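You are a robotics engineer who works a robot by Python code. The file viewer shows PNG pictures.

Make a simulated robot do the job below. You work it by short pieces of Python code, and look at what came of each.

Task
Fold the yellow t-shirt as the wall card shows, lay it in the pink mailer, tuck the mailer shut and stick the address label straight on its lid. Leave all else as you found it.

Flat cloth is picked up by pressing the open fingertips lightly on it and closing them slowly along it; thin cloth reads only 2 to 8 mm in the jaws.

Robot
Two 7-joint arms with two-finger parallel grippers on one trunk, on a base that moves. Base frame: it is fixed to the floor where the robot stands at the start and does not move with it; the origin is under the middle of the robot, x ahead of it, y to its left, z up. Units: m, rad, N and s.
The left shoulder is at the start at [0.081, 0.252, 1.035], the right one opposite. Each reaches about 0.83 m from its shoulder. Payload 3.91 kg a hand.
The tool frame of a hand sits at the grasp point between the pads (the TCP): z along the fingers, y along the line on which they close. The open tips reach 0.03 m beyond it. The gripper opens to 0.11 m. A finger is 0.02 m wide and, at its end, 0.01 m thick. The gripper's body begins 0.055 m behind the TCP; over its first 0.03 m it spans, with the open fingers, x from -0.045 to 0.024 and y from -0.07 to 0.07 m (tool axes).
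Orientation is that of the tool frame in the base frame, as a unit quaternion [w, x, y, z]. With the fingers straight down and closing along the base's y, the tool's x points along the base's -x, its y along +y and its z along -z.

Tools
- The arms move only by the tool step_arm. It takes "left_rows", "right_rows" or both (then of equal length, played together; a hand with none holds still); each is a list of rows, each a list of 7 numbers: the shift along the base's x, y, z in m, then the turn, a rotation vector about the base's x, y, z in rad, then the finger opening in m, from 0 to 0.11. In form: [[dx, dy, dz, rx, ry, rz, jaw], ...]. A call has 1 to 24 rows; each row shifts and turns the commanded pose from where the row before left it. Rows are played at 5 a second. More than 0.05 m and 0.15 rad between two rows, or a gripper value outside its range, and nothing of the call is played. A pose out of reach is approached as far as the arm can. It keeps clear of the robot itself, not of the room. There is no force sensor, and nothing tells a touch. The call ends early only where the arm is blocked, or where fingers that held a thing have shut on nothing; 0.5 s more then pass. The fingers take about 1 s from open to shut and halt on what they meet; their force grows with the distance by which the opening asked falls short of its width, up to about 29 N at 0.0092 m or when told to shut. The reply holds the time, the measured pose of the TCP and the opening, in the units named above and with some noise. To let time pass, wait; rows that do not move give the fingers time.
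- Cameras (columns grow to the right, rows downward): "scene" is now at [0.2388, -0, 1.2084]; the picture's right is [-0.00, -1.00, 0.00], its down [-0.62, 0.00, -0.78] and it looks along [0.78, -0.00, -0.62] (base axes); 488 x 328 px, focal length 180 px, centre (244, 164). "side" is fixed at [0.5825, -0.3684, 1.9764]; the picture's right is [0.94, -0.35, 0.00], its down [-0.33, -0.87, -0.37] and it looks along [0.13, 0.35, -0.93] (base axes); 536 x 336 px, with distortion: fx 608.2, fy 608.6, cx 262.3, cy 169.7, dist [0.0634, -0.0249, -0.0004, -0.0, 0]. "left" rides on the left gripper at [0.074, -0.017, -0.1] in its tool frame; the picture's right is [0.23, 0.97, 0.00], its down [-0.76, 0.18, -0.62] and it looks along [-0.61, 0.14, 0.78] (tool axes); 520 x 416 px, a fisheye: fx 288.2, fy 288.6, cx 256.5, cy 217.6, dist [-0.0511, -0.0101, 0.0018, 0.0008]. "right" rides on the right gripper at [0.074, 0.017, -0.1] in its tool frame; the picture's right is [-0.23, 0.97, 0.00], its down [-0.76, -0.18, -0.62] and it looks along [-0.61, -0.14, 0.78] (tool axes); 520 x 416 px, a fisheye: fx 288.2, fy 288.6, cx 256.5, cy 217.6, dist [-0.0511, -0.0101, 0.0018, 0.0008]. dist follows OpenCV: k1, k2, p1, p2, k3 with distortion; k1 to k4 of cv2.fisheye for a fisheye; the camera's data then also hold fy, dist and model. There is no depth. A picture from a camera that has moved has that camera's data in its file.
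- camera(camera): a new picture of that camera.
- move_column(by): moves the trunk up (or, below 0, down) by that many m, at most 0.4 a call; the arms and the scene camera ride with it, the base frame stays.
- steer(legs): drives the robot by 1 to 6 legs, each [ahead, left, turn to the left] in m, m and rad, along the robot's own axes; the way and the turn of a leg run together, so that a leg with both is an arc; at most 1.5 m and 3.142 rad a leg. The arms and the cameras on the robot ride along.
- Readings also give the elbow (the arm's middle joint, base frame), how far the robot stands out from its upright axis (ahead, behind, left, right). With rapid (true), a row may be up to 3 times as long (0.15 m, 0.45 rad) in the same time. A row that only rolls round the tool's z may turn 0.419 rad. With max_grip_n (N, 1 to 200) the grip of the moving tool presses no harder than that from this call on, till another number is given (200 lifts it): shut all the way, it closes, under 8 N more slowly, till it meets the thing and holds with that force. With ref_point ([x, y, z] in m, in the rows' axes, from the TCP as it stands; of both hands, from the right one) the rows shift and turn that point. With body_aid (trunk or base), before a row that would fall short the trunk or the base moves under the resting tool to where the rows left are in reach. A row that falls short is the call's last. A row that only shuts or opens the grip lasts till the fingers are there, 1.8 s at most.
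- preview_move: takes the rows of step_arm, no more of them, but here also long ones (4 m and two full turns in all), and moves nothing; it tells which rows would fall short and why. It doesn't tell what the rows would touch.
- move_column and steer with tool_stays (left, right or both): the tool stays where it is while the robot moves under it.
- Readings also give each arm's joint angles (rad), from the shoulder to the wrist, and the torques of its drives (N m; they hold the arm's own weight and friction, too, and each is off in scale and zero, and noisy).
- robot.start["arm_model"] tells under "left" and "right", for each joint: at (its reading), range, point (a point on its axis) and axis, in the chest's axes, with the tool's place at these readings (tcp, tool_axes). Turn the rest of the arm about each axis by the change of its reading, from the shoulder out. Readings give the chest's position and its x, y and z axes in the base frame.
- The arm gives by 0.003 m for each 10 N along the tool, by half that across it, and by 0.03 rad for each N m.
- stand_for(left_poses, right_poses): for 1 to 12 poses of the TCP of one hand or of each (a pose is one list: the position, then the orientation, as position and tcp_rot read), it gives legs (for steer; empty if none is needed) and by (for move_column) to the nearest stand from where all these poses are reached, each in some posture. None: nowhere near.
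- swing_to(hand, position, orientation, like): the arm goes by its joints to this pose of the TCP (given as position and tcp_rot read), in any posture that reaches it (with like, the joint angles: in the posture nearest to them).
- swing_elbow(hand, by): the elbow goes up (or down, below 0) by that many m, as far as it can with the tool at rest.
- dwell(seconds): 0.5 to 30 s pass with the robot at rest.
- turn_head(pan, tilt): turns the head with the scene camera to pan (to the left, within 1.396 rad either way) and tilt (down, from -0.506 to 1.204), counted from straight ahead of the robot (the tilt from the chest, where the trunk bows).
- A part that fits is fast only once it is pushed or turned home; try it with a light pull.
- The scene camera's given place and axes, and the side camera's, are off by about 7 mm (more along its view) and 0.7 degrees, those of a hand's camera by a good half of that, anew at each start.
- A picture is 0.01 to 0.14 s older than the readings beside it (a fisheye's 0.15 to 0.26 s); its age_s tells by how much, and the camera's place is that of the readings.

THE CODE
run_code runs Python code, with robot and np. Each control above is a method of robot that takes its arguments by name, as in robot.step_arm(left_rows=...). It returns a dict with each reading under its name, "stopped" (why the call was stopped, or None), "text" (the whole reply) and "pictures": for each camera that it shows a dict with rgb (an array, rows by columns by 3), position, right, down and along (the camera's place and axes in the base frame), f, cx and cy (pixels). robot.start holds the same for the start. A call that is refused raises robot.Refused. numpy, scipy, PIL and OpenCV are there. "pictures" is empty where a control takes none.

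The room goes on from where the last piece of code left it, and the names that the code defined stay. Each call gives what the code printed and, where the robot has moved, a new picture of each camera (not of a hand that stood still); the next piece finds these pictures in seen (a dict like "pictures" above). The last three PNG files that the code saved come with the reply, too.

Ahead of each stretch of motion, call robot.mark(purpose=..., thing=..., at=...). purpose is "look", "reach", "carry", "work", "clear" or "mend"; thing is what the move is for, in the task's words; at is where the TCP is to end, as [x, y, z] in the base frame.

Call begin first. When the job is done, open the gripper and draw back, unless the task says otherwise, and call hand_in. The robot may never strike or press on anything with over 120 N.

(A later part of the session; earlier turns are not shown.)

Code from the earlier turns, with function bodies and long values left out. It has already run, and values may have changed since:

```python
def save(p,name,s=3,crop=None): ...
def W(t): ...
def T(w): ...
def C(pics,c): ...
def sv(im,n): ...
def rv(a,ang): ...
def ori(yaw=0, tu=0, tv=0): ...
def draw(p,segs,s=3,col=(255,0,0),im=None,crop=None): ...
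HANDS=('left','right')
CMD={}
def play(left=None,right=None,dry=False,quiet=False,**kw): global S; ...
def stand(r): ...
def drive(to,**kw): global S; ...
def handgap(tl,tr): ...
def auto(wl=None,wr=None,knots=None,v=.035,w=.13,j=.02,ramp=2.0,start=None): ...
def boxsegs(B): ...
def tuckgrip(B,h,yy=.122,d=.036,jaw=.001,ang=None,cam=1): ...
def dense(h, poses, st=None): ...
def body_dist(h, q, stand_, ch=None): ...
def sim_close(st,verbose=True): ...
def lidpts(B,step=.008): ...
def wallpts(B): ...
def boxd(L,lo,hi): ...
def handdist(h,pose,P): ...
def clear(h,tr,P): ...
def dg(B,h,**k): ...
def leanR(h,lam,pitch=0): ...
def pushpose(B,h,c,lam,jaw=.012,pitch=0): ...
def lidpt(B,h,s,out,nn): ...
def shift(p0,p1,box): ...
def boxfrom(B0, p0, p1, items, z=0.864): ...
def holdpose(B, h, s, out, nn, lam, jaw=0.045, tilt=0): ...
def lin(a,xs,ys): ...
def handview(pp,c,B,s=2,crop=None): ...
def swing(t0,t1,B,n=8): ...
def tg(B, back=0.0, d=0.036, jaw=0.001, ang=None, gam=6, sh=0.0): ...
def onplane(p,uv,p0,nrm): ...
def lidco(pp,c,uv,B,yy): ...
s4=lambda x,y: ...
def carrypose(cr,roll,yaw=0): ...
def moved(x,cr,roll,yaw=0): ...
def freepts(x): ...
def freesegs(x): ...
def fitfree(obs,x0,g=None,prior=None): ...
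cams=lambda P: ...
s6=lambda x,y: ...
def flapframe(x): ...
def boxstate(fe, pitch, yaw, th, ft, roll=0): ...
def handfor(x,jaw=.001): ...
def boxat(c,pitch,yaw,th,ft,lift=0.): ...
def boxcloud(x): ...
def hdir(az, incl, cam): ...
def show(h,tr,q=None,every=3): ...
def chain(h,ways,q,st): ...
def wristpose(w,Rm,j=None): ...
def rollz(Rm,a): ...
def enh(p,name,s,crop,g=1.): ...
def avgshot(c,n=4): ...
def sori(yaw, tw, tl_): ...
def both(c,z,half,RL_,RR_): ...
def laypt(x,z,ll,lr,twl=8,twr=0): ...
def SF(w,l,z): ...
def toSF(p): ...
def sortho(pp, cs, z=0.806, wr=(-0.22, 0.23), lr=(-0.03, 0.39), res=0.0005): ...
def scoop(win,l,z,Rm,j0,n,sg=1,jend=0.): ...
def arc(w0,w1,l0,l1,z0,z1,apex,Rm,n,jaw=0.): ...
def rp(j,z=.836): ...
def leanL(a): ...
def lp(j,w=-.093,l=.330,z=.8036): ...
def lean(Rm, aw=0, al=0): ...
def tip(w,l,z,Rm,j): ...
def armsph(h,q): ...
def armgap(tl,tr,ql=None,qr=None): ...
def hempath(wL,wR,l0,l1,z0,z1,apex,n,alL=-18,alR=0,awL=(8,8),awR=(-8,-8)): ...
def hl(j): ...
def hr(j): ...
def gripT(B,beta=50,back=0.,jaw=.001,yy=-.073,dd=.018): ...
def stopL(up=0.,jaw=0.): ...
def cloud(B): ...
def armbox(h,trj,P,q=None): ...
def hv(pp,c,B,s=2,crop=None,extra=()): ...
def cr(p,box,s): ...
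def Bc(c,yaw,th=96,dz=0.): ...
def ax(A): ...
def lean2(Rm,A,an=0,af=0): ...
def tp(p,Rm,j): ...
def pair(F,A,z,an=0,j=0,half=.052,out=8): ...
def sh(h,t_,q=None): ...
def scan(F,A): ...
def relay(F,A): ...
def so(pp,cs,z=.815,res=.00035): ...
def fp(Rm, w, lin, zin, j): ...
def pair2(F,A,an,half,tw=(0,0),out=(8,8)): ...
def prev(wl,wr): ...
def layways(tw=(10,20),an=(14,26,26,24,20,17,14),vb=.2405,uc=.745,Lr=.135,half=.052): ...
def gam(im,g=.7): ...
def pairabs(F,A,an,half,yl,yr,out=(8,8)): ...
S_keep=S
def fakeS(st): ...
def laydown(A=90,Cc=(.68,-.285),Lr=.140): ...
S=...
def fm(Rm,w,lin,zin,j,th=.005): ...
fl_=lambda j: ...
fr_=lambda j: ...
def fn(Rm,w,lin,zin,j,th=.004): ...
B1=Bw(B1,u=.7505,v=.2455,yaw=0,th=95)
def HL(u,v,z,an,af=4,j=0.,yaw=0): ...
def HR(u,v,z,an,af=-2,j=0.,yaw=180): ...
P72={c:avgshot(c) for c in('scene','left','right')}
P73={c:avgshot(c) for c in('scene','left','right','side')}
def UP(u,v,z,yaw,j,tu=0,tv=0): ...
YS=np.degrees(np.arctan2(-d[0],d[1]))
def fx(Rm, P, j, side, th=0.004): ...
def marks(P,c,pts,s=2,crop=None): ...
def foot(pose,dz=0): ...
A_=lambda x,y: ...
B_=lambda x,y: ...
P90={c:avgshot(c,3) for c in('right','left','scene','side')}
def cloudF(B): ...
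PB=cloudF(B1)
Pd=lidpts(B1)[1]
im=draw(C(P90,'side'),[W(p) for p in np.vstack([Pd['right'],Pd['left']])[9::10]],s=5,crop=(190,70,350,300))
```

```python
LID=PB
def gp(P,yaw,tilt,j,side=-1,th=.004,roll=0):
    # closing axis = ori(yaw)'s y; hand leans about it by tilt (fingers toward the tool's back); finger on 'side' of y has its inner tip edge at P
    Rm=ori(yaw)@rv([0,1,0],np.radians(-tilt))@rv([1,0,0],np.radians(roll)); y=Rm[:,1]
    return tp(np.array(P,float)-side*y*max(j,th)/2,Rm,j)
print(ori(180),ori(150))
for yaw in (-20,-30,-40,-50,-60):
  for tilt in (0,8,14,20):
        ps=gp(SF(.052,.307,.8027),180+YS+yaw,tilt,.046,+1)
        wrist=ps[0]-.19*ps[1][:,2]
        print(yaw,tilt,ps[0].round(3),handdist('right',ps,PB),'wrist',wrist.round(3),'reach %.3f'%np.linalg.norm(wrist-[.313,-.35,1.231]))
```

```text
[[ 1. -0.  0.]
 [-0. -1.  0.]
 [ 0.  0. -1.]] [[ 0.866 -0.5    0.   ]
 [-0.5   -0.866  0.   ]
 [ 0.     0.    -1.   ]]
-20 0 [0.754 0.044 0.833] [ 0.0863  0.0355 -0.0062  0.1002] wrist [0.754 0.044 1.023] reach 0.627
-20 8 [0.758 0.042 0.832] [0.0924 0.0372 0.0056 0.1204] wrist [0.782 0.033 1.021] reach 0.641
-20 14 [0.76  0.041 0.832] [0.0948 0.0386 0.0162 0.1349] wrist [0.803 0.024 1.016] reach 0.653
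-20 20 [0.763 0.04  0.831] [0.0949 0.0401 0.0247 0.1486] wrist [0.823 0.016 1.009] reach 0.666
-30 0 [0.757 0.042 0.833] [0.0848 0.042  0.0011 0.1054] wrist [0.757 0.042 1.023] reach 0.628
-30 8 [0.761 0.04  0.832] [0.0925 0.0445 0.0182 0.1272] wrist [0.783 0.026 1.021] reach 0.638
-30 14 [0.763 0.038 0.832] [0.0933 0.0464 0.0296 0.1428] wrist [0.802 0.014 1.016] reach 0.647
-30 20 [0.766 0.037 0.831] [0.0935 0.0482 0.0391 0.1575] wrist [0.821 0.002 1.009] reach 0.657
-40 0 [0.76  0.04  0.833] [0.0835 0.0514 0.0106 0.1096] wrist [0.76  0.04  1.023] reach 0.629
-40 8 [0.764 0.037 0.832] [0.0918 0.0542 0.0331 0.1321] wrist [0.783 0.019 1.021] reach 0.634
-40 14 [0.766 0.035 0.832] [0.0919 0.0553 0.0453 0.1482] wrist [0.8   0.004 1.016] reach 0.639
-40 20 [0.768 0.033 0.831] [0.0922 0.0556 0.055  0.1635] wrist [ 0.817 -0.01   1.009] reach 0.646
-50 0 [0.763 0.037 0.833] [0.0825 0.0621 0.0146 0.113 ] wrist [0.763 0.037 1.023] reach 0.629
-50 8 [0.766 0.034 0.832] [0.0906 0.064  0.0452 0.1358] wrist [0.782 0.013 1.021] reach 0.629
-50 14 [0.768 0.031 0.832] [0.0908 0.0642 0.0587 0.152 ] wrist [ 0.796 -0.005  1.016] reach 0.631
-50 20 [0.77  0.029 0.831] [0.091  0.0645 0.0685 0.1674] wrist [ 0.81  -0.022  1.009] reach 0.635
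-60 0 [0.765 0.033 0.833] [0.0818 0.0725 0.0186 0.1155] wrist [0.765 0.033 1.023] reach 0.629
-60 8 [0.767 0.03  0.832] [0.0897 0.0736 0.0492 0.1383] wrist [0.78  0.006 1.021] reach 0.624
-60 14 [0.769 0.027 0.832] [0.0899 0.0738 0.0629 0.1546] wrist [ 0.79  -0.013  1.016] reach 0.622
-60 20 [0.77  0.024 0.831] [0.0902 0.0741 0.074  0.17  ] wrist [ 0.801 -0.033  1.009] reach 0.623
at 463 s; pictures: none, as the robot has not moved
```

```python
def hpts(h,pose):
    p,Rm,j=pose; cy=-.017 if h=='left' else .017; L=[]
    for (x0,x1,z0,z1) in((-.045,.024,-.085,-.055),(-.05,.04,-.13,-.085)):
        for x in np.linspace(x0,x1,7):
            for y in np.linspace(-.07,.07,11):
                for z in np.linspace(z0,z1,3): L.append([x,y,z])
    for a in np.linspace(0,2*np.pi,24,endpoint=False):
        for z,r_ in((-.19,.06),(-.16,.052),(-.22,.052)): L.append([r_*np.cos(a),r_*np.sin(a),z])
        L.append([.08+.026*np.cos(a),cy+.026*np.sin(a),-.108])
    for sg in(1,-1):
        for x in(-.01,.01):
            for z in(-.05,-.02,.01,.03): L.append([x,sg*(j/2+.012),z])
    return p+np.array(L)@Rm.T
def hh(a,b): return min(handdist('left',a,hpts('right',b)).min(),handdist('right',b,hpts('left',a)).min())
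ref=(fn(lean2(ori(0),90,0,8),-.054,.31,.8038,.05),fn(lean2(ori(180),90,0,-8),.054,.31,.8027,.05)); print('earlier pair',round(hh(*ref),4),handgap([ref[0]],[ref[1]]))
for yr,tr_ in((-30,14),(-35,12),(-35,16),(-40,12),(-40,16)):
  for yl,tl_ in((0,8),(0,14),(0,20),(-10,14),(-15,18),(10,20)):
    o=[]
    for j in(.046,0):
        a=gp(SF(-.050,.312,.8038),YS+yl,tl_,j,-1); b=gp(SF(.057,.305,.8027),180+YS+yr,tr_,j,+1); o.append((round(hh(a,b),3),handdist('right',b,PB).min(),handdist('left',a,PB).min()))
    print(yr,tr_,yl,tl_,o)
print(T(S_keep['chest position']),T(S['chest position']),S_keep['trunk travel left (down, up)'])
```

```text
earlier pair 0.0409 [0.039]
-30 14 0 8 [(np.float64(0.031), np.float64(0.0346), np.float64(0.0206)), (np.float64(0.02), np.float64(0.0408), np.float64(0.0268))]
-30 14 0 14 [(np.float64(0.04), np.float64(0.0346), np.float64(0.0165)), (np.float64(0.03), np.float64(0.0408), np.float64(0.0236))]
-30 14 0 20 [(np.float64(0.05), np.float64(0.0346), np.float64(0.0115)), (np.float64(0.04), np.float64(0.0408), np.float64(0.0202))]
-30 14 -10 14 [(np.float64(0.046), np.float64(0.0346), np.float64(0.0165)), (np.float64(0.038), np.float64(0.0408), np.float64(0.0197))]
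-30 14 -15 18 [(np.float64(0.054), np.float64(0.0346), np.float64(0.0132)), (np.float64(0.049), np.float64(0.0408), np.float64(0.0151))]
-30 14 10 20 [(np.float64(0.043), np.float64(0.0346), np.float64(0.0128)), (np.float64(0.03), np.float64(0.0408), np.float64(0.0287))]
-35 12 0 8 [(np.float64(0.026), np.float64(0.0386), np.float64(0.0206)), (np.float64(0.014), np.float64(0.0429), np.float64(0.0268))]
-35 12 0 14 [(np.float64(0.035), np.float64(0.0386), np.float64(0.0165)), (np.float64(0.023), np.float64(0.0429), np.float64(0.0236))]
-35 12 0 20 [(np.float64(0.045), np.float64(0.0386), np.float64(0.0115)), (np.float64(0.033), np.float64(0.0429), np.float64(0.0202))]
-35 12 -10 14 [(np.float64(0.04), np.float64(0.0386), np.float64(0.0165)), (np.float64(0.031), np.float64(0.0429), np.float64(0.0197))]
-35 12 -15 18 [(np.float64(0.048), np.float64(0.0386), np.float64(0.0132)), (np.float64(0.041), np.float64(0.0429), np.float64(0.0151))]
-35 12 10 20 [(np.float64(0.039), np.float64(0.0386), np.float64(0.0128)), (np.float64(0.024), np.float64(0.0429), np.float64(0.0287))]
-35 16 0 8 [(np.float64(0.031), np.float64(0.0457), np.float64(0.0206)), (np.float64(0.019), np.float64(0.0494), np.float64(0.0268))]
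-35 16 0 14 [(np.float64(0.041), np.float64(0.0457), np.float64(0.0165)), (np.float64(0.029), np.float64(0.0494), np.float64(0.0236))]
-35 16 0 20 [(np.float64(0.051), np.float64(0.0457), np.float64(0.0115)), (np.float64(0.039), np.float64(0.0494), np.float64(0.0202))]
-35 16 -10 14 [(np.float64(0.046), np.float64(0.0457), np.float64(0.0165)), (np.float64(0.037), np.float64(0.0494), np.float64(0.0197))]
-35 16 -15 18 [(np.float64(0.054), np.float64(0.0457), np.float64(0.0132)), (np.float64(0.047), np.float64(0.0494), np.float64(0.0151))]
-35 16 10 20 [(np.float64(0.044), np.float64(0.0457), np.float64(0.0128)), (np.float64(0.029), np.float64(0.0494), np.float64(0.0287))]
-40 12 0 8 [(np.float64(0.024), np.float64(0.0466), np.float64(0.0206)), (np.float64(0.01), np.float64(0.0486), np.float64(0.0268))]
-40 12 0 14 [(np.float64(0.034), np.float64(0.0466), np.float64(0.0165)), (np.float64(0.02), np.float64(0.0486), np.float64(0.0236))]
-40 12 0 20 [(np.float64(0.044), np.float64(0.0466), np.float64(0.0115)), (np.float64(0.03), np.float64(0.0486), np.float64(0.0202))]
-40 12 -10 14 [(np.float64(0.037), np.float64(0.0466), np.float64(0.0165)), (np.float64(0.027), np.float64(0.0486), np.float64(0.0197))]
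-40 12 -15 18 [(np.float64(0.045), np.float64(0.0466), np.float64(0.0132)), (np.float64(0.036), np.float64(0.0486), np.float64(0.0151))]
-40 12 10 20 [(np.float64(0.038), np.float64(0.0466), np.float64(0.0128)), (np.float64(0.022), np.float64(0.0486), np.float64(0.0287))]
-40 16 0 8 [(np.float64(0.029), np.float64(0.0536), np.float64(0.0206)), (np.float64(0.016), np.float64(0.0553), np.float64(0.0268))]
-40 16 0 14 [(np.float64(0.038), np.float64(0.0536), np.float64(0.0165)), (np.float64(0.025), np.float64(0.0553), np.float64(0.0236))]
-40 16 0 20 [(np.float64(0.048), np.float64(0.0536), np.float64(0.0115)), (np.float64(0.035), np.float64(0.0553), np.float64(0.0202))]
-40 16 -10 14 [(np.float64(0.043), np.float64(0.0536), np.float64(0.0165)), (np.float64(0.032), np.float64(0.0553), np.float64(0.0197))]
-40 16 -15 18 [(np.float64(0.051), np.float64(0.0536), np.float64(0.0132)), (np.float64(0.042), np.float64(0.0553), np.float64(0.0151))]
-40 16 10 20 [(np.float64(0.042), np.float64(0.0536), np.float64(0.0128)), (np.float64(0.026), np.float64(0.0553), np.float64(0.0287))]
[0.2773 0.1665 1.237 ] [ 0.2805 -0.0981  1.237 ] [-0.485, 0.029]
at 463 s; pictures: none, as the robot has not moved
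```

```python
def shiftS(S0,du,dv):
    d=dict(S0); d['chest position']=list(np.array(S0['chest position'])+W([du,dv,0])); return d
S_real=S; dv=.06
print('during step',[armbox('left',[CMD['left']],PB-[0,x,0])[0] for x in(0,.02,.04,.06)],[handdist('left',CMD['left'],PB-[0,x,0]).min() for x in(0,.03,.06)])
S=shiftS(S_real,0,dv)
st={h:[CMD[h][0]+[0,dv,0],CMD[h][1],CMD[h][2]] for h in HANDS}
hL=SF(-.050,.312,.8038); hR=SF(.057,.305,.8027); J=.044
def GL(P,j,yaw=-8,tilt=12,side=-1,roll=0): return gp(P,YS+yaw,tilt,j,side,roll=roll)
def GR(P,j,yaw=-30,tilt=14,side=1,roll=0): return gp(P,180+YS+yaw,tilt,j,side,roll=roll)
wl=[GL(hL+[0,-.025,.075],J,25,8),GL(hL+[0,-.004,.03],J)]; wr=[GR(hR+[-.01,-.07,.075],J,-42,8),GR(hR+[0,-.004,.03],J)]
tl,tr=auto(wl,wr,start=st)
ql=sh('left',tl); qr=sh('right',tr); print(np.round([hh(a,b) for a,b in zip(tl,tr)],3),armgap(tl,tr)[0])
print('L',np.array([handdist('left',x,PB).min() for x in tl]),armbox('left',tl,PB)); print('R',np.array([handdist('right',x,PB).min() for x in tr]),armbox('right',tr,PB))
def hemarc(n=16,lL=.066,lR=.066,zE=.840,apex=.112):
    a_=[];b_=[]
    for k in range(1,n+1):
        s=k/n; s=s*s*(3-2*s)*.5+s*.5; an=np.pi*s; c=(1-np.cos(an))/2
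        z=lambda z0:z0+(zE-z0)*s+(apex-(zE-z0)/2)*np.sin(an)
        a_.append(GL(SF(-.050-.005*c,.312+(lL-.312)*c,z(.8038)),0,-8+16*c,12)); b_.append(GR(SF(.057-.005*c,.305+(lR-.305)*c,z(.8027)),0,-30+50*c,14))
    return a_,b_
al,ar=hemarc()
al=[GL(hL,J),GL(hL,0)]+al; ar=[GR(hR,J),GR(hR,0)]+ar
ql2=sh('left',al,ql); qr2=sh('right',ar,qr); print(np.round([hh(a,b) for a,b in zip(al,ar)],3),armgap(al,ar,ql,qr)[0])
print('L',np.array([handdist('left',x,PB).min() for x in al]),armbox('left',al,PB,ql)); print('R',np.array([handdist('right',x,PB).min() for x in ar]),armbox('right',ar,PB,qr))
S=S_real
```

```text
during step [np.float64(0.092), np.float64(0.083), np.float64(0.077), np.float64(0.074)] [np.float64(0.0548), np.float64(0.0337), np.float64(0.0282)]
   left 13 err 0.0001 mg 0.36 (row 12 j3) step 0.11 q [ 1.84  0.33 -2.21  2.01 -2.1   1.01 -1.46]
   right 13 err 0.0001 mg 0.33 (row 12 j2) step 0.10 q [ 1.48 -0.07 -1.59  0.84 -1.58  1.36  1.48]
[0.087 0.075 0.06  0.051 0.044 0.03  0.02  0.014 0.013 0.02  0.03  0.038 0.041] [0.107 0.094 0.073 0.057 0.044 0.035 0.03  0.031 0.035 0.042 0.048 0.054 0.057]
L [0.0251 0.0327 0.0497 0.0564 0.0613 0.064  0.0644 0.063  0.0591 0.0514 0.0428 0.0353 0.0301] [0.074 0.076 0.079 0.083 0.087 0.09  0.089 0.087 0.084 0.08  0.076 0.072 0.069]
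R [0.1323 0.1242 0.1147 0.1061 0.098  0.0905 0.0826 0.0742 0.0657 0.0571 0.0482 0.0404 0.0359] [0.166 0.157 0.147 0.137 0.128 0.119 0.11  0.101 0.092 0.084 0.077 0.071 0.068]
   left 18 err 0.0001 mg 0.03 (row 17 j2) step 0.10 q [ 1.55 -0.37 -1.88  1.27 -1.96  1.34 -1.32]
   right 18 err 0.0001 mg 0.27 (row 0 j2) step 0.17 q [ 1.53  0.55 -1.67  1.45 -1.65  1.49  0.64]
[0.041 0.034 0.034 0.034 0.035 0.037 0.04  0.043 0.047 0.052 0.056 0.054 0.049 0.046 0.044 0.043 0.042 0.042] [0.057 0.049 0.049 0.05  0.051 0.052 0.054 0.056 0.059 0.061 0.055 0.048 0.043 0.038 0.035 0.033 0.031 0.031]
L [0.018  0.0217 0.0328 0.0368 0.0384 0.0455 0.0595 0.0796 0.1044 0.1321 0.1602 0.1863 0.2086 0.2258 0.2377 0.2446 0.2481 0.2494] [0.065 0.064 0.066 0.071 0.078 0.088 0.098 0.107 0.119 0.129 0.127 0.125 0.126 0.129 0.129 0.123 0.118 0.114]
R [0.0348 0.0408 0.0406 0.0414 0.0442 0.0495 0.0578 0.0725 0.0956 0.1241 0.1547 0.1822 0.2032 0.2176 0.2268 0.2321 0.2346 0.2353] [0.067 0.073 0.073 0.075 0.08  0.088 0.101 0.12  0.143 0.167 0.19  0.211 0.229 0.242 0.249 0.253 0.254 0.254]
at 463 s; pictures: none, as the robot has not moved
```

```python
robot.mark(purpose='reach',thing='yellow t-shirt, hem',at=[float(x) for x in W(GR(hR,J)[0])])
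f=stand(S); drive((f[0],f[1]+.055,f[2]))
wl=[GL(hL+[-.02,-.015,.085],J,20,10),GL(hL+[0,-.004,.03],J)]; wr=[GR(hR+[.012,-.085,.085],J,-38,10),GR(hR+[0,-.004,.03],J)]
tl,tr=auto(wl,wr)
ql=sh('left',tl); qr=sh('right',tr); g=np.round([hh(a,b) for a,b in zip(tl,tr)],3); print(g,armgap(tl,tr)[0])
print('L',np.array([handdist('left',x,PB).min() for x in tl]),armbox('left',tl,PB).min()); print('R',np.array([handdist('right',x,PB).min() for x in tr]),armbox('right',tr,PB).min())
print(prev(wl+[GL(hL,J)],wr+[GR(hR,J)]))
```

```text
stand [ 0.2747 -0.0465  1.9719] None
left [0.6137 0.0848 0.9249] off [0. 0. 0.] rot [0. 0. 0.] gap 0.0319 q [ 1.84  0.56 -1.99  2.16 -1.87  1.23 -0.28] tau [14.59, -0.43, 7.05, -0.25, 0.04, -0.26, -0.09] elb [0.58 0.37 1.23]
right [ 0.7145 -0.12    0.9354] off [0. 0. 0.] rot [0. 0. 0.] gap 0.0503 q [ 1.62  0.48 -1.65  1.75 -1.76  1.44  2.35] tau [22.82, 2.69, 4.3, 0.82, -0.11, -0.02, 0.1] elb [ 0.62 -0.41  1.17]
   left 13 err 0.0001 mg 0.35 (row 12 j3) step 0.13 q [ 1.85  0.34 -2.22  2.02 -2.1   1.   -1.46]
   right 13 err 0.0000 mg 0.31 (row 12 j2) step 0.11 q [ 1.48 -0.09 -1.6   0.81 -1.58  1.36  1.47]
[0.093 0.092 0.09  0.092 0.09  0.081 0.074 0.066 0.061 0.055 0.05  0.045 0.041] [0.114 0.111 0.102 0.096 0.091 0.087 0.085 0.083 0.082 0.077 0.07  0.062 0.057]
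L [0.0283 0.0365 0.0467 0.0512 0.0545 0.0567 0.0577 0.0575 0.0557 0.051  0.0402 0.0335 0.0301] 0.069
R [0.1399 0.1361 0.1317 0.1273 0.1223 0.116  0.1071 0.0965 0.0849 0.0719 0.0573 0.0438 0.0359] 0.068
every row is in reach
at 465 s; pictures: scene, right, left, side
```

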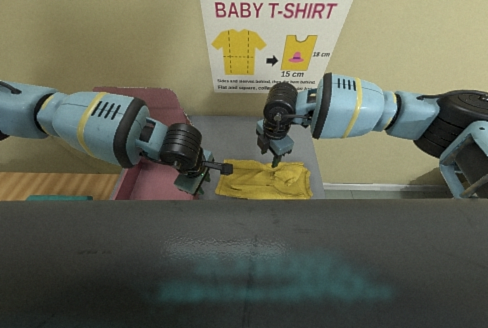

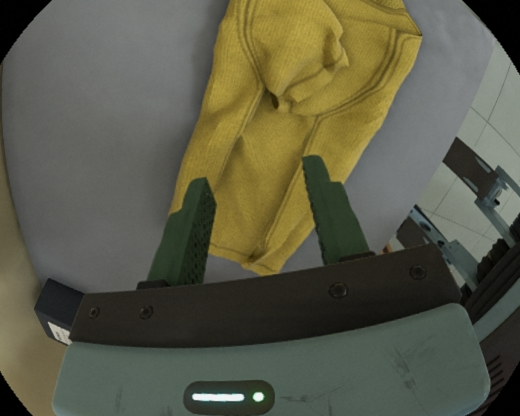

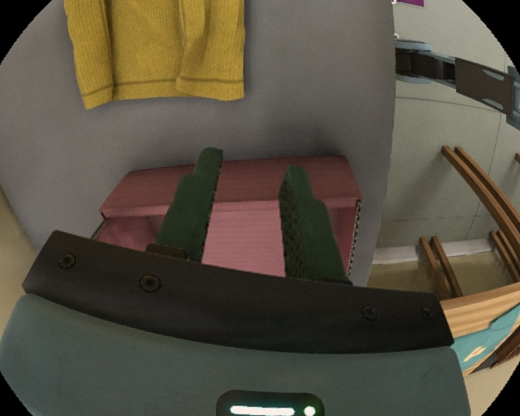

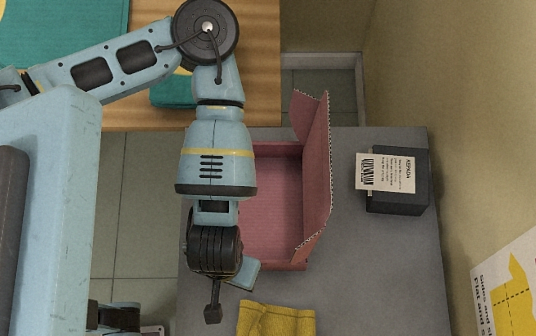

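```python
P91=dict(seen)
play(tl,tr)
P92={c:avgshot(c,3) for c in('right','left','side')}
sv(marks(P92,'right',foot(GR(hR+[0,0,.004],J))),'a.png'); sv(marks(P92,'left',foot(GL(hL+[0,0,.003],J))),'b.png')
sv(sortho(P92,['right','left'],z=.808,wr=(-.12,.14),lr=(.1,.39),res=.0005),'c.png')
```

```text
left [0.6407 0.0497 0.863 ] off [-0.2  0.1 -0.1] rot [-0.1 -0.   0.1] gap 0.044 q [ 1.84  0.34 -2.21  2.02 -2.1   1.   -1.46] tau [15.26, -0.28, 6.42, -0.57, 0.0, -0.25, -0.19] elb [0.61 0.31 1.22]
right [0.7677 0.0317 0.8621] off [-0.1  0.4  0.3] rot [0.1 0.1 0. ] gap 0.0442 q [ 1.47 -0.09 -1.59  0.82 -1.58  1.37  1.48] tau [25.84, 1.27, 2.33, 1.44, 0.08, -0.16, 0.13] elb [ 0.62 -0.22  1.12]
at 468 s; pictures: scene, right, left, side, a.png, b.png, c.png
```

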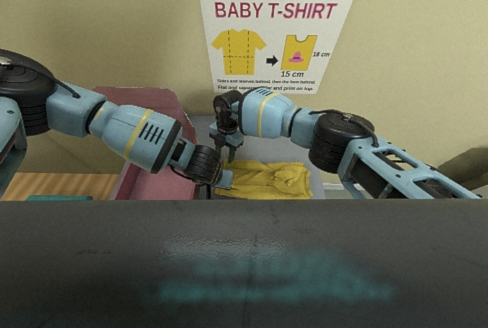

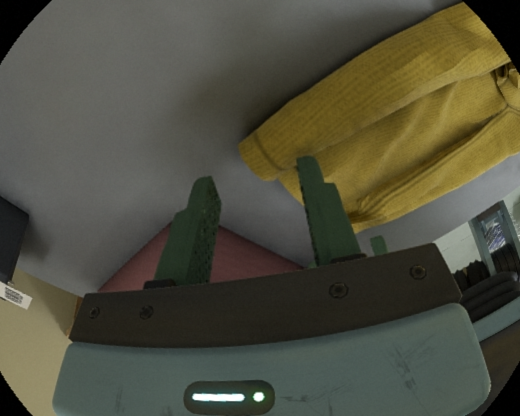

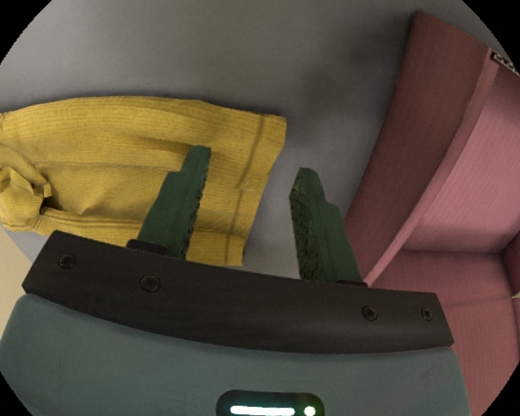

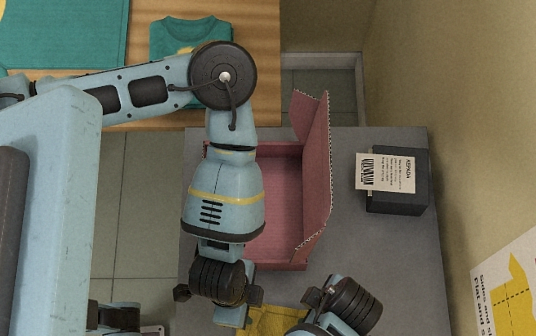

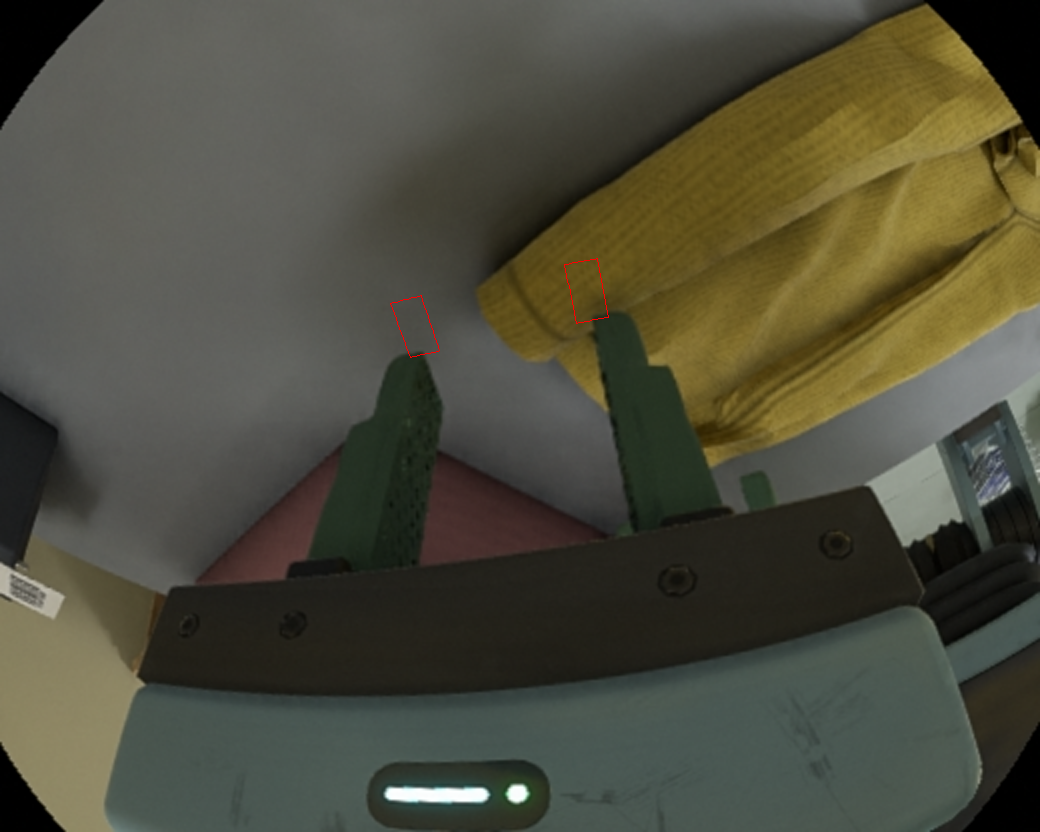

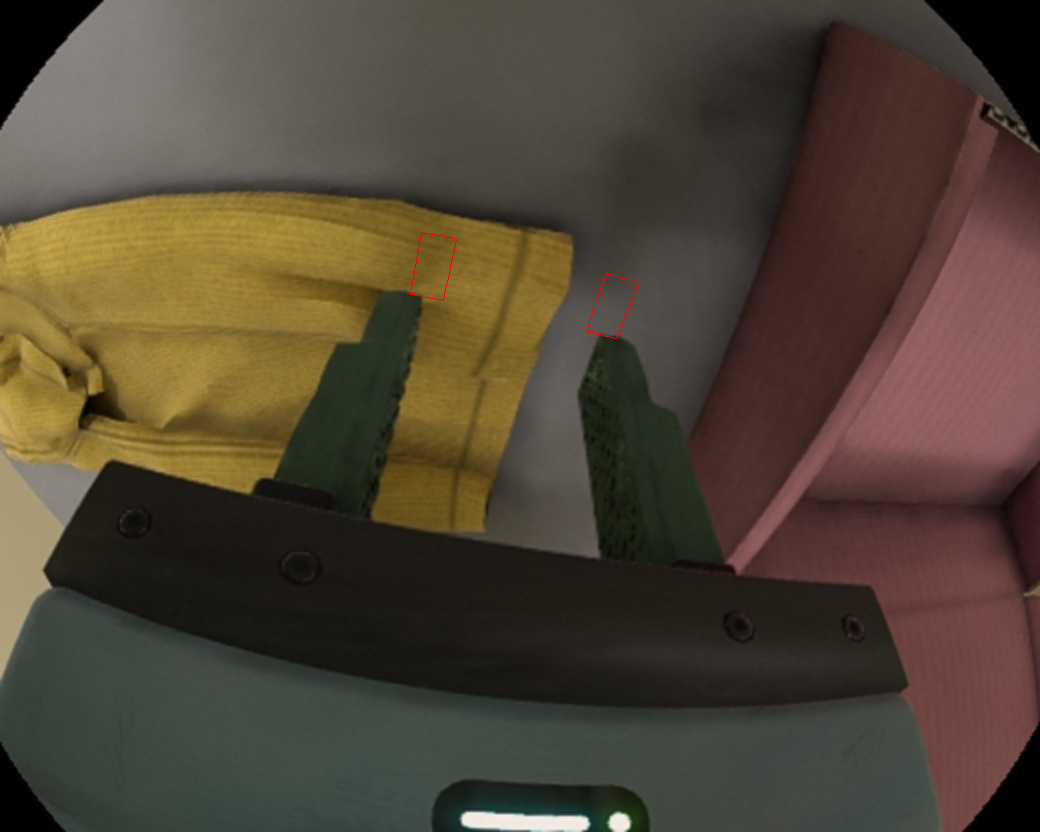

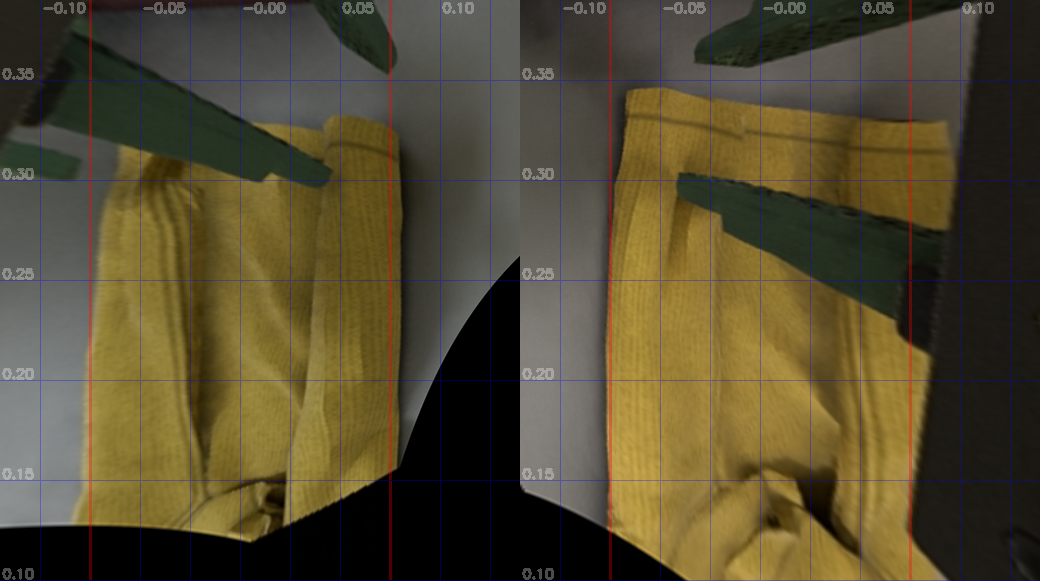

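```python
hL=SF(-.050,.311,.8040); hR=SF(.057,.302,.8032)
tl,tr=auto([GL(hL,J)],[GR(hR,J)],v=.014)
for a in np.linspace(1,0,9)[1:]: tl.append(GL(hL,J*a)); tr.append(GR(hR,J*a))
for k in range(2): tl.append(tl[-1]); tr.append(tr[-1])
play(tl,tr)
P93={c:avgshot(c,2) for c in('right','left')}
save(P93['right'],'a.png',2); save(P93['left'],'b.png',2)
```

```text
left [0.6378 0.0324 0.835 ] off [ 0.4 -0.4  1.7] rot [ 0.2  0.2 -0. ] gap 0.0062 q [ 1.75  0.29 -2.2   1.94 -2.14  1.01 -1.45] tau [13.34, -1.22, 5.23, 0.15, 0.2, -0.45, -0.07] elb [0.61 0.29 1.19]
right [0.757  0.0157 0.8336] off [-0.2  0.4  1.3] rot [0.2 0.2 0.1] gap 0.0038 q [ 1.42 -0.04 -1.61  0.87 -1.61  1.32  1.48] tau [23.77, 1.15, 2.1, 0.83, -0.09, -0.02, 0.08] elb [ 0.61 -0.24  1.11]
at 476 s; pictures: scene, right, left, side, a.png, b.png
```

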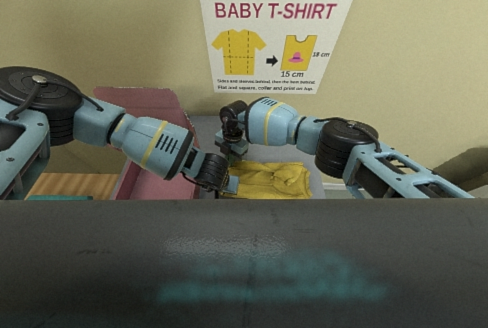

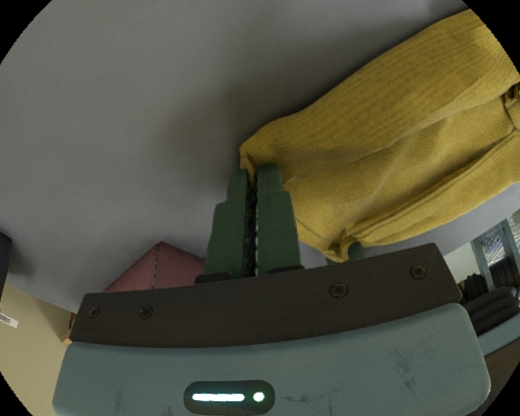

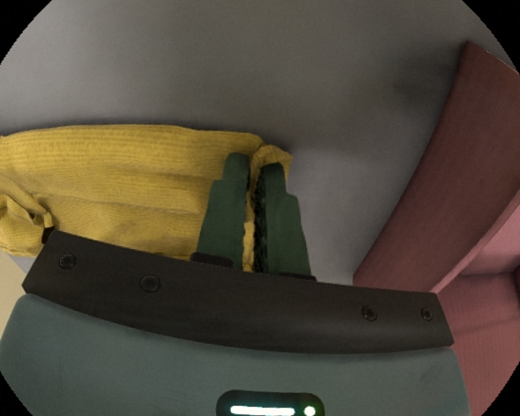

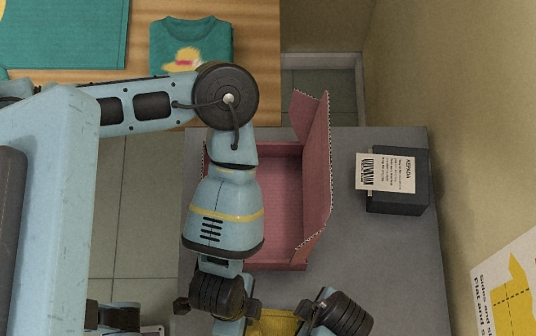

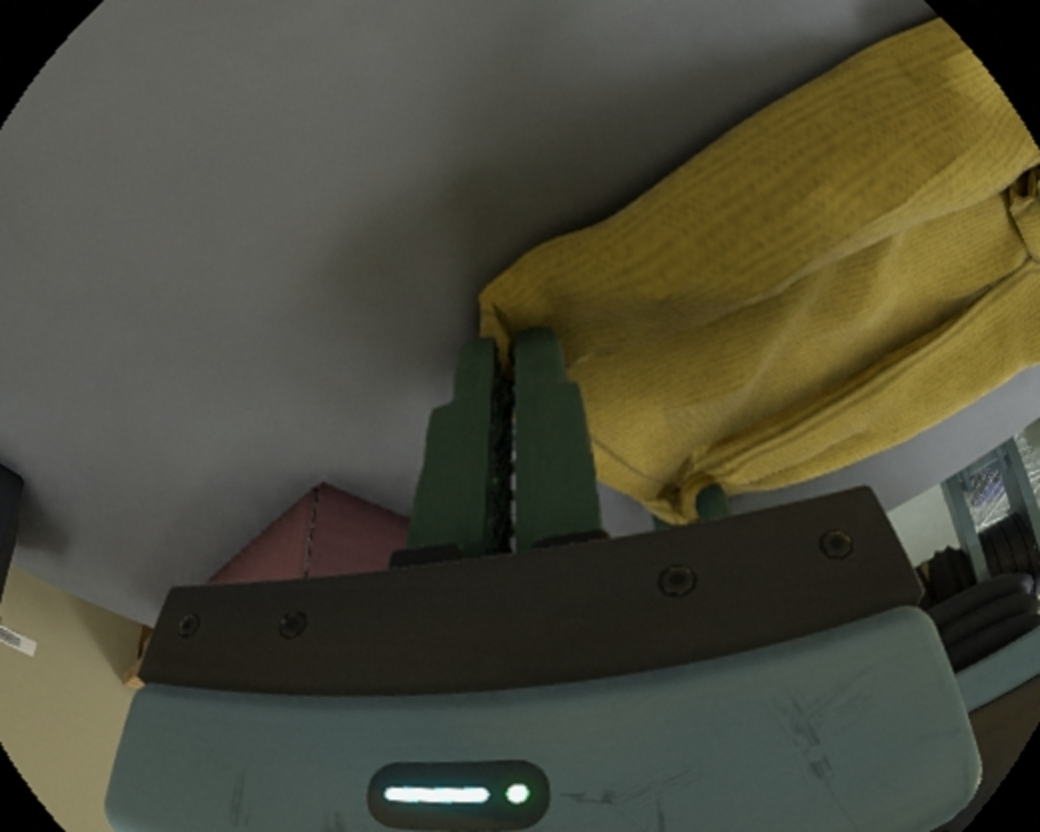

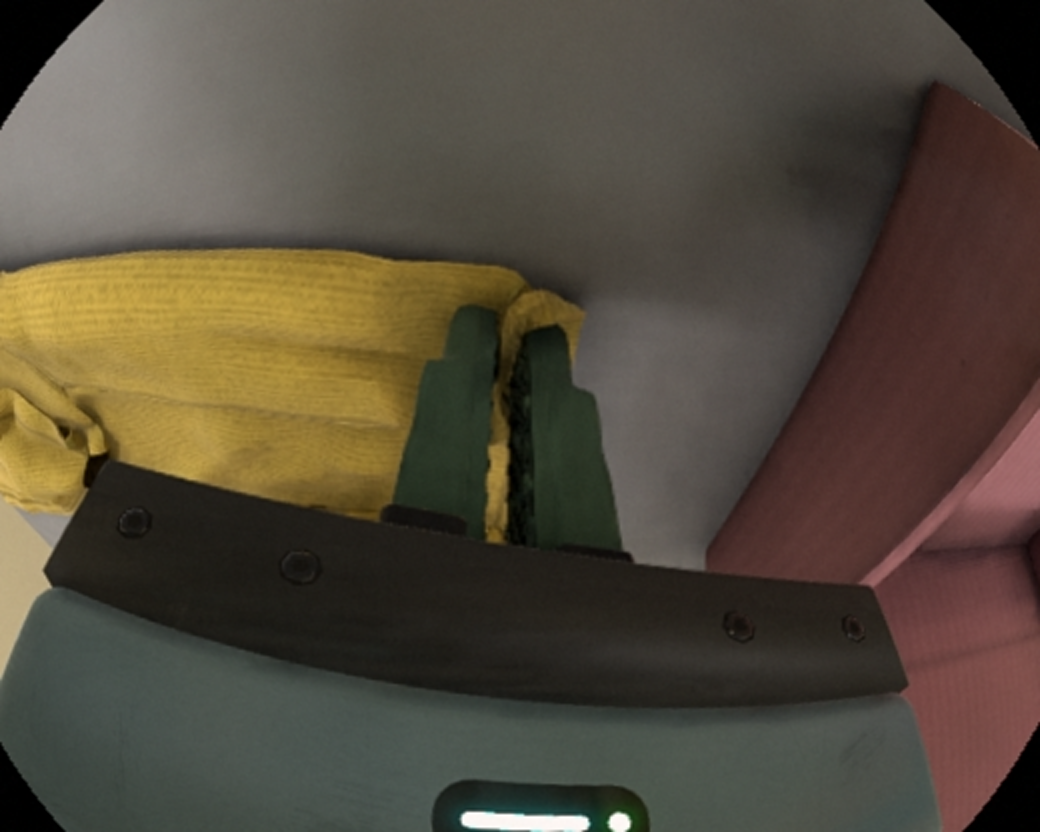

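```python
def hemarc(n=18,lL=.068,lR=.070,zE=.845,apex=.110):
    a_=[];b_=[]
    for k in range(1,n+1):
        s=k/n; s=s*s*(3-2*s)*.5+s*.5; an=np.pi*s; c=(1-np.cos(an))/2
        z=lambda z0:z0+(zE-z0)*s+(apex-(zE-z0)/2)*np.sin(an)
        a_.append(GL(SF(-.050-.005*c,.311+(lL-.311)*c,z(.804)),0,-8+12*c,12-2*c,roll=-8*c)); b_.append(GR(SF(.057-.005*c,.302+(lR-.302)*c,z(.8032)),0,-30+48*c,14-2*c))
    return a_,b_
al,ar=hemarc()
print(al[-1][1][:,2])
ql2=sh('left',al); qr2=sh('right',ar); g=np.round([hh(a,b) for a,b in zip(al,ar)],3); print(g,armgap(al,ar)[0])
print(min(handdist('left',x,PB).min() for x in al),min(handdist('right',x,PB).min() for x in ar))
play(al,ar,dry=True)
```

```text
[ 0.1665  0.1456 -0.9752]
   left 18 err 0.0091 mg 0.00 (row 15 j2) step 0.10 q [ 1.43 -0.4  -1.75  1.13 -2.05  1.56 -1.51]
   right 18 err 0.0001 mg 0.37 (row 0 j2) step 0.10 q [ 1.53  0.55 -1.66  1.48 -1.66  1.47  0.7 ]
[0.034 0.034 0.035 0.036 0.038 0.04  0.042 0.046 0.049 0.053 0.05  0.046 0.043 0.04  0.038 0.037 0.037 0.037] [0.05  0.05  0.05  0.051 0.052 0.053 0.055 0.056 0.048 0.041 0.033 0.026 0.02  0.015 0.011 0.008 0.007 0.007]
0.0317 0.0428
left q [ 1.44 -0.4  -1.76  1.13 -2.03  1.55 -1.5 ] err 0.0105 margin 0.00 lid 0.034 step 0.10 elbow [0.57 0.06 1.12]
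right q [ 1.53  0.55 -1.66  1.48 -1.66  1.47  0.7 ] err 0.0001 margin 0.37 lid 0.060 step 0.10 elbow [ 0.6  -0.43  1.15]
left hand would fall short: row 14, 15, 16, 17, 18 (row 14: the arm would meet the robot's body; short by 0.008 m and 0.0 rad; no clear posture reaches the last pose from here; it does with the base 0.0 m ahead and -0.1 to the left; it does with the tool turned by [-0.489, 0.157, -0.087] rad about the base axes; with body_aid the robot looks for a place from which the rows are in reach)
at 476 s; pictures: scene, side
```

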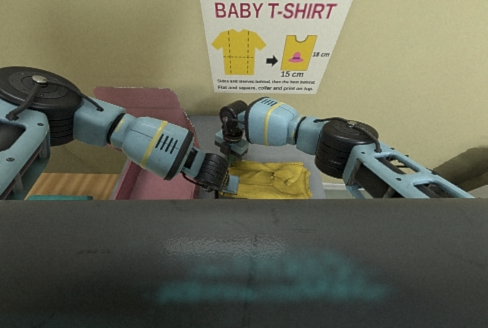

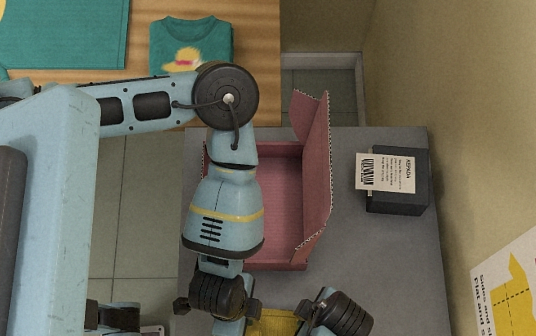

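```python
def hemarc(n=18,lL=.068,lR=.070,zE=.845,apex=.110,ro=20):
    a_=[];b_=[]
    for k in range(1,n+1):
        s=k/n; s=s*s*(3-2*s)*.5+s*.5; an=np.pi*s; c=(1-np.cos(an))/2
        z=lambda z0:z0+(zE-z0)*s+(apex-(zE-z0)/2)*np.sin(an)
        a_.append(GL(SF(-.050-.005*c,.311+(lL-.311)*c,z(.804)),0,-8+10*c,12-2*c,roll=ro*c)); b_.append(GR(SF(.057-.005*c,.302+(lR-.302)*c,z(.8032)),0,-30+42*c,14))
    return a_,b_
for ro in(12,20):
    al,ar=hemarc(ro=ro,lL=.058)
    ql2=sh('left',al); qr2=sh('right',ar); g=np.round([hh(a,b) for a,b in zip(al,ar)],3); print(g.min(),armgap(al,ar)[0].min())
    print(min(handdist('left',x,PB).min() for x in al),min(handdist('right',x,PB).min() for x in ar),armbox('left',al,PB).min())
    play(al,ar,dry=True)
```

```text
left 18 err 0.0001 mg 0.18 (row 17 j2) step 0.07 q [ 1.58 -0.23 -1.9   1.44 -1.99  1.1  -1.38]
   right 18 err 0.0001 mg 0.37 (row 0 j2) step 0.09 q [ 1.52  0.54 -1.65  1.44 -1.63  1.49  0.76]
0.034 0.05
0.0317 0.0428 0.067
left q [ 1.61 -0.24 -1.92  1.44 -1.96  1.07 -1.36] err 0.0001 margin 0.17 lid 0.034 step 0.07 elbow [0.6  0.12 1.16]
right q [ 1.52  0.54 -1.65  1.44 -1.63  1.49  0.76] err 0.0001 margin 0.37 lid 0.060 step 0.09 elbow [ 0.6  -0.43  1.14]
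every row is in reach
   left 18 err 0.0001 mg 0.26 (row 17 j2) step 0.06 q [ 1.59 -0.15 -1.92  1.53 -2.05  0.94 -1.33]
   right 18 err 0.0001 mg 0.37 (row 0 j2) step 0.09 q [ 1.52  0.54 -1.65  1.44 -1.63  1.49  0.76]
0.034 0.05
0.0316 0.0428 0.067
left q [ 1.61 -0.15 -1.94  1.53 -2.04  0.93 -1.32] err 0.0001 margin 0.25 lid 0.034 step 0.06 elbow [0.61 0.14 1.16]
right q [ 1.52  0.54 -1.65  1.44 -1.63  1.49  0.76] err 0.0001 margin 0.37 lid 0.060 step 0.09 elbow [ 0.6  -0.43  1.14]
every row is in reach
at 476 s; pictures: scene, side
```

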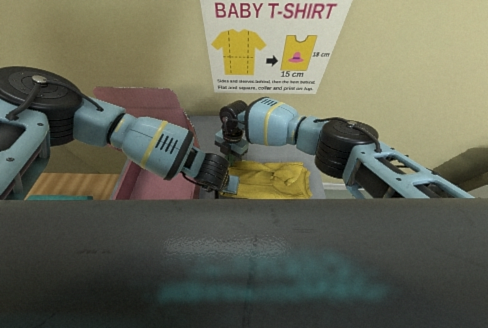

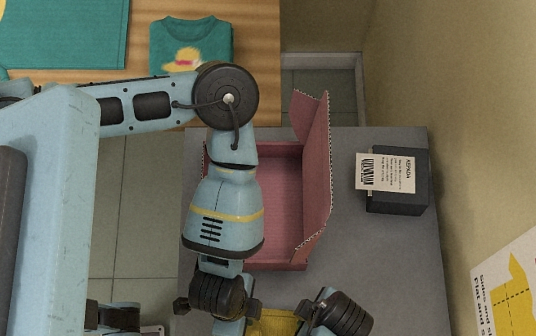

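```python
al,ar=hemarc(ro=15)
robot.mark(purpose='work',thing='yellow t-shirt, hem fold',at=[float(x) for x in W(ar[-1][0])])
play(al,ar)
P94={c:avgshot(c,3) for c in('right','left','scene')}
save(P94['right'],'a.png',2); save(P94['left'],'b.png',2)
sv(sortho(P94,['right','left'],z=.812,wr=(-.13,.13),lr=(-.04,.24),res=.0004),'c.png')
```

```text
left [ 0.6251 -0.2044  0.8732] off [-0.5 -1.1  0.2] rot [ 0.  -0.1  0.1] gap 0.0034 q [ 1.66 -0.19 -1.96  1.52 -1.97  0.99 -1.31] tau [14.73, -2.32, 7.71, -1.08, 0.05, -0.49, -0.11] elb [0.61 0.13 1.17]
right [ 0.7446 -0.2116  0.8743] off [ 0.2 -0.5  0.2] rot [-0. -0. -0.] gap 0.0036 q [ 1.52  0.55 -1.63  1.45 -1.63  1.5   0.77] tau [23.93, 3.22, 3.62, 0.79, 0.01, -0.02, 0.02] elb [ 0.6  -0.43  1.14]
at 480 s; pictures: scene, right, left, side, a.png, b.png, c.png
```

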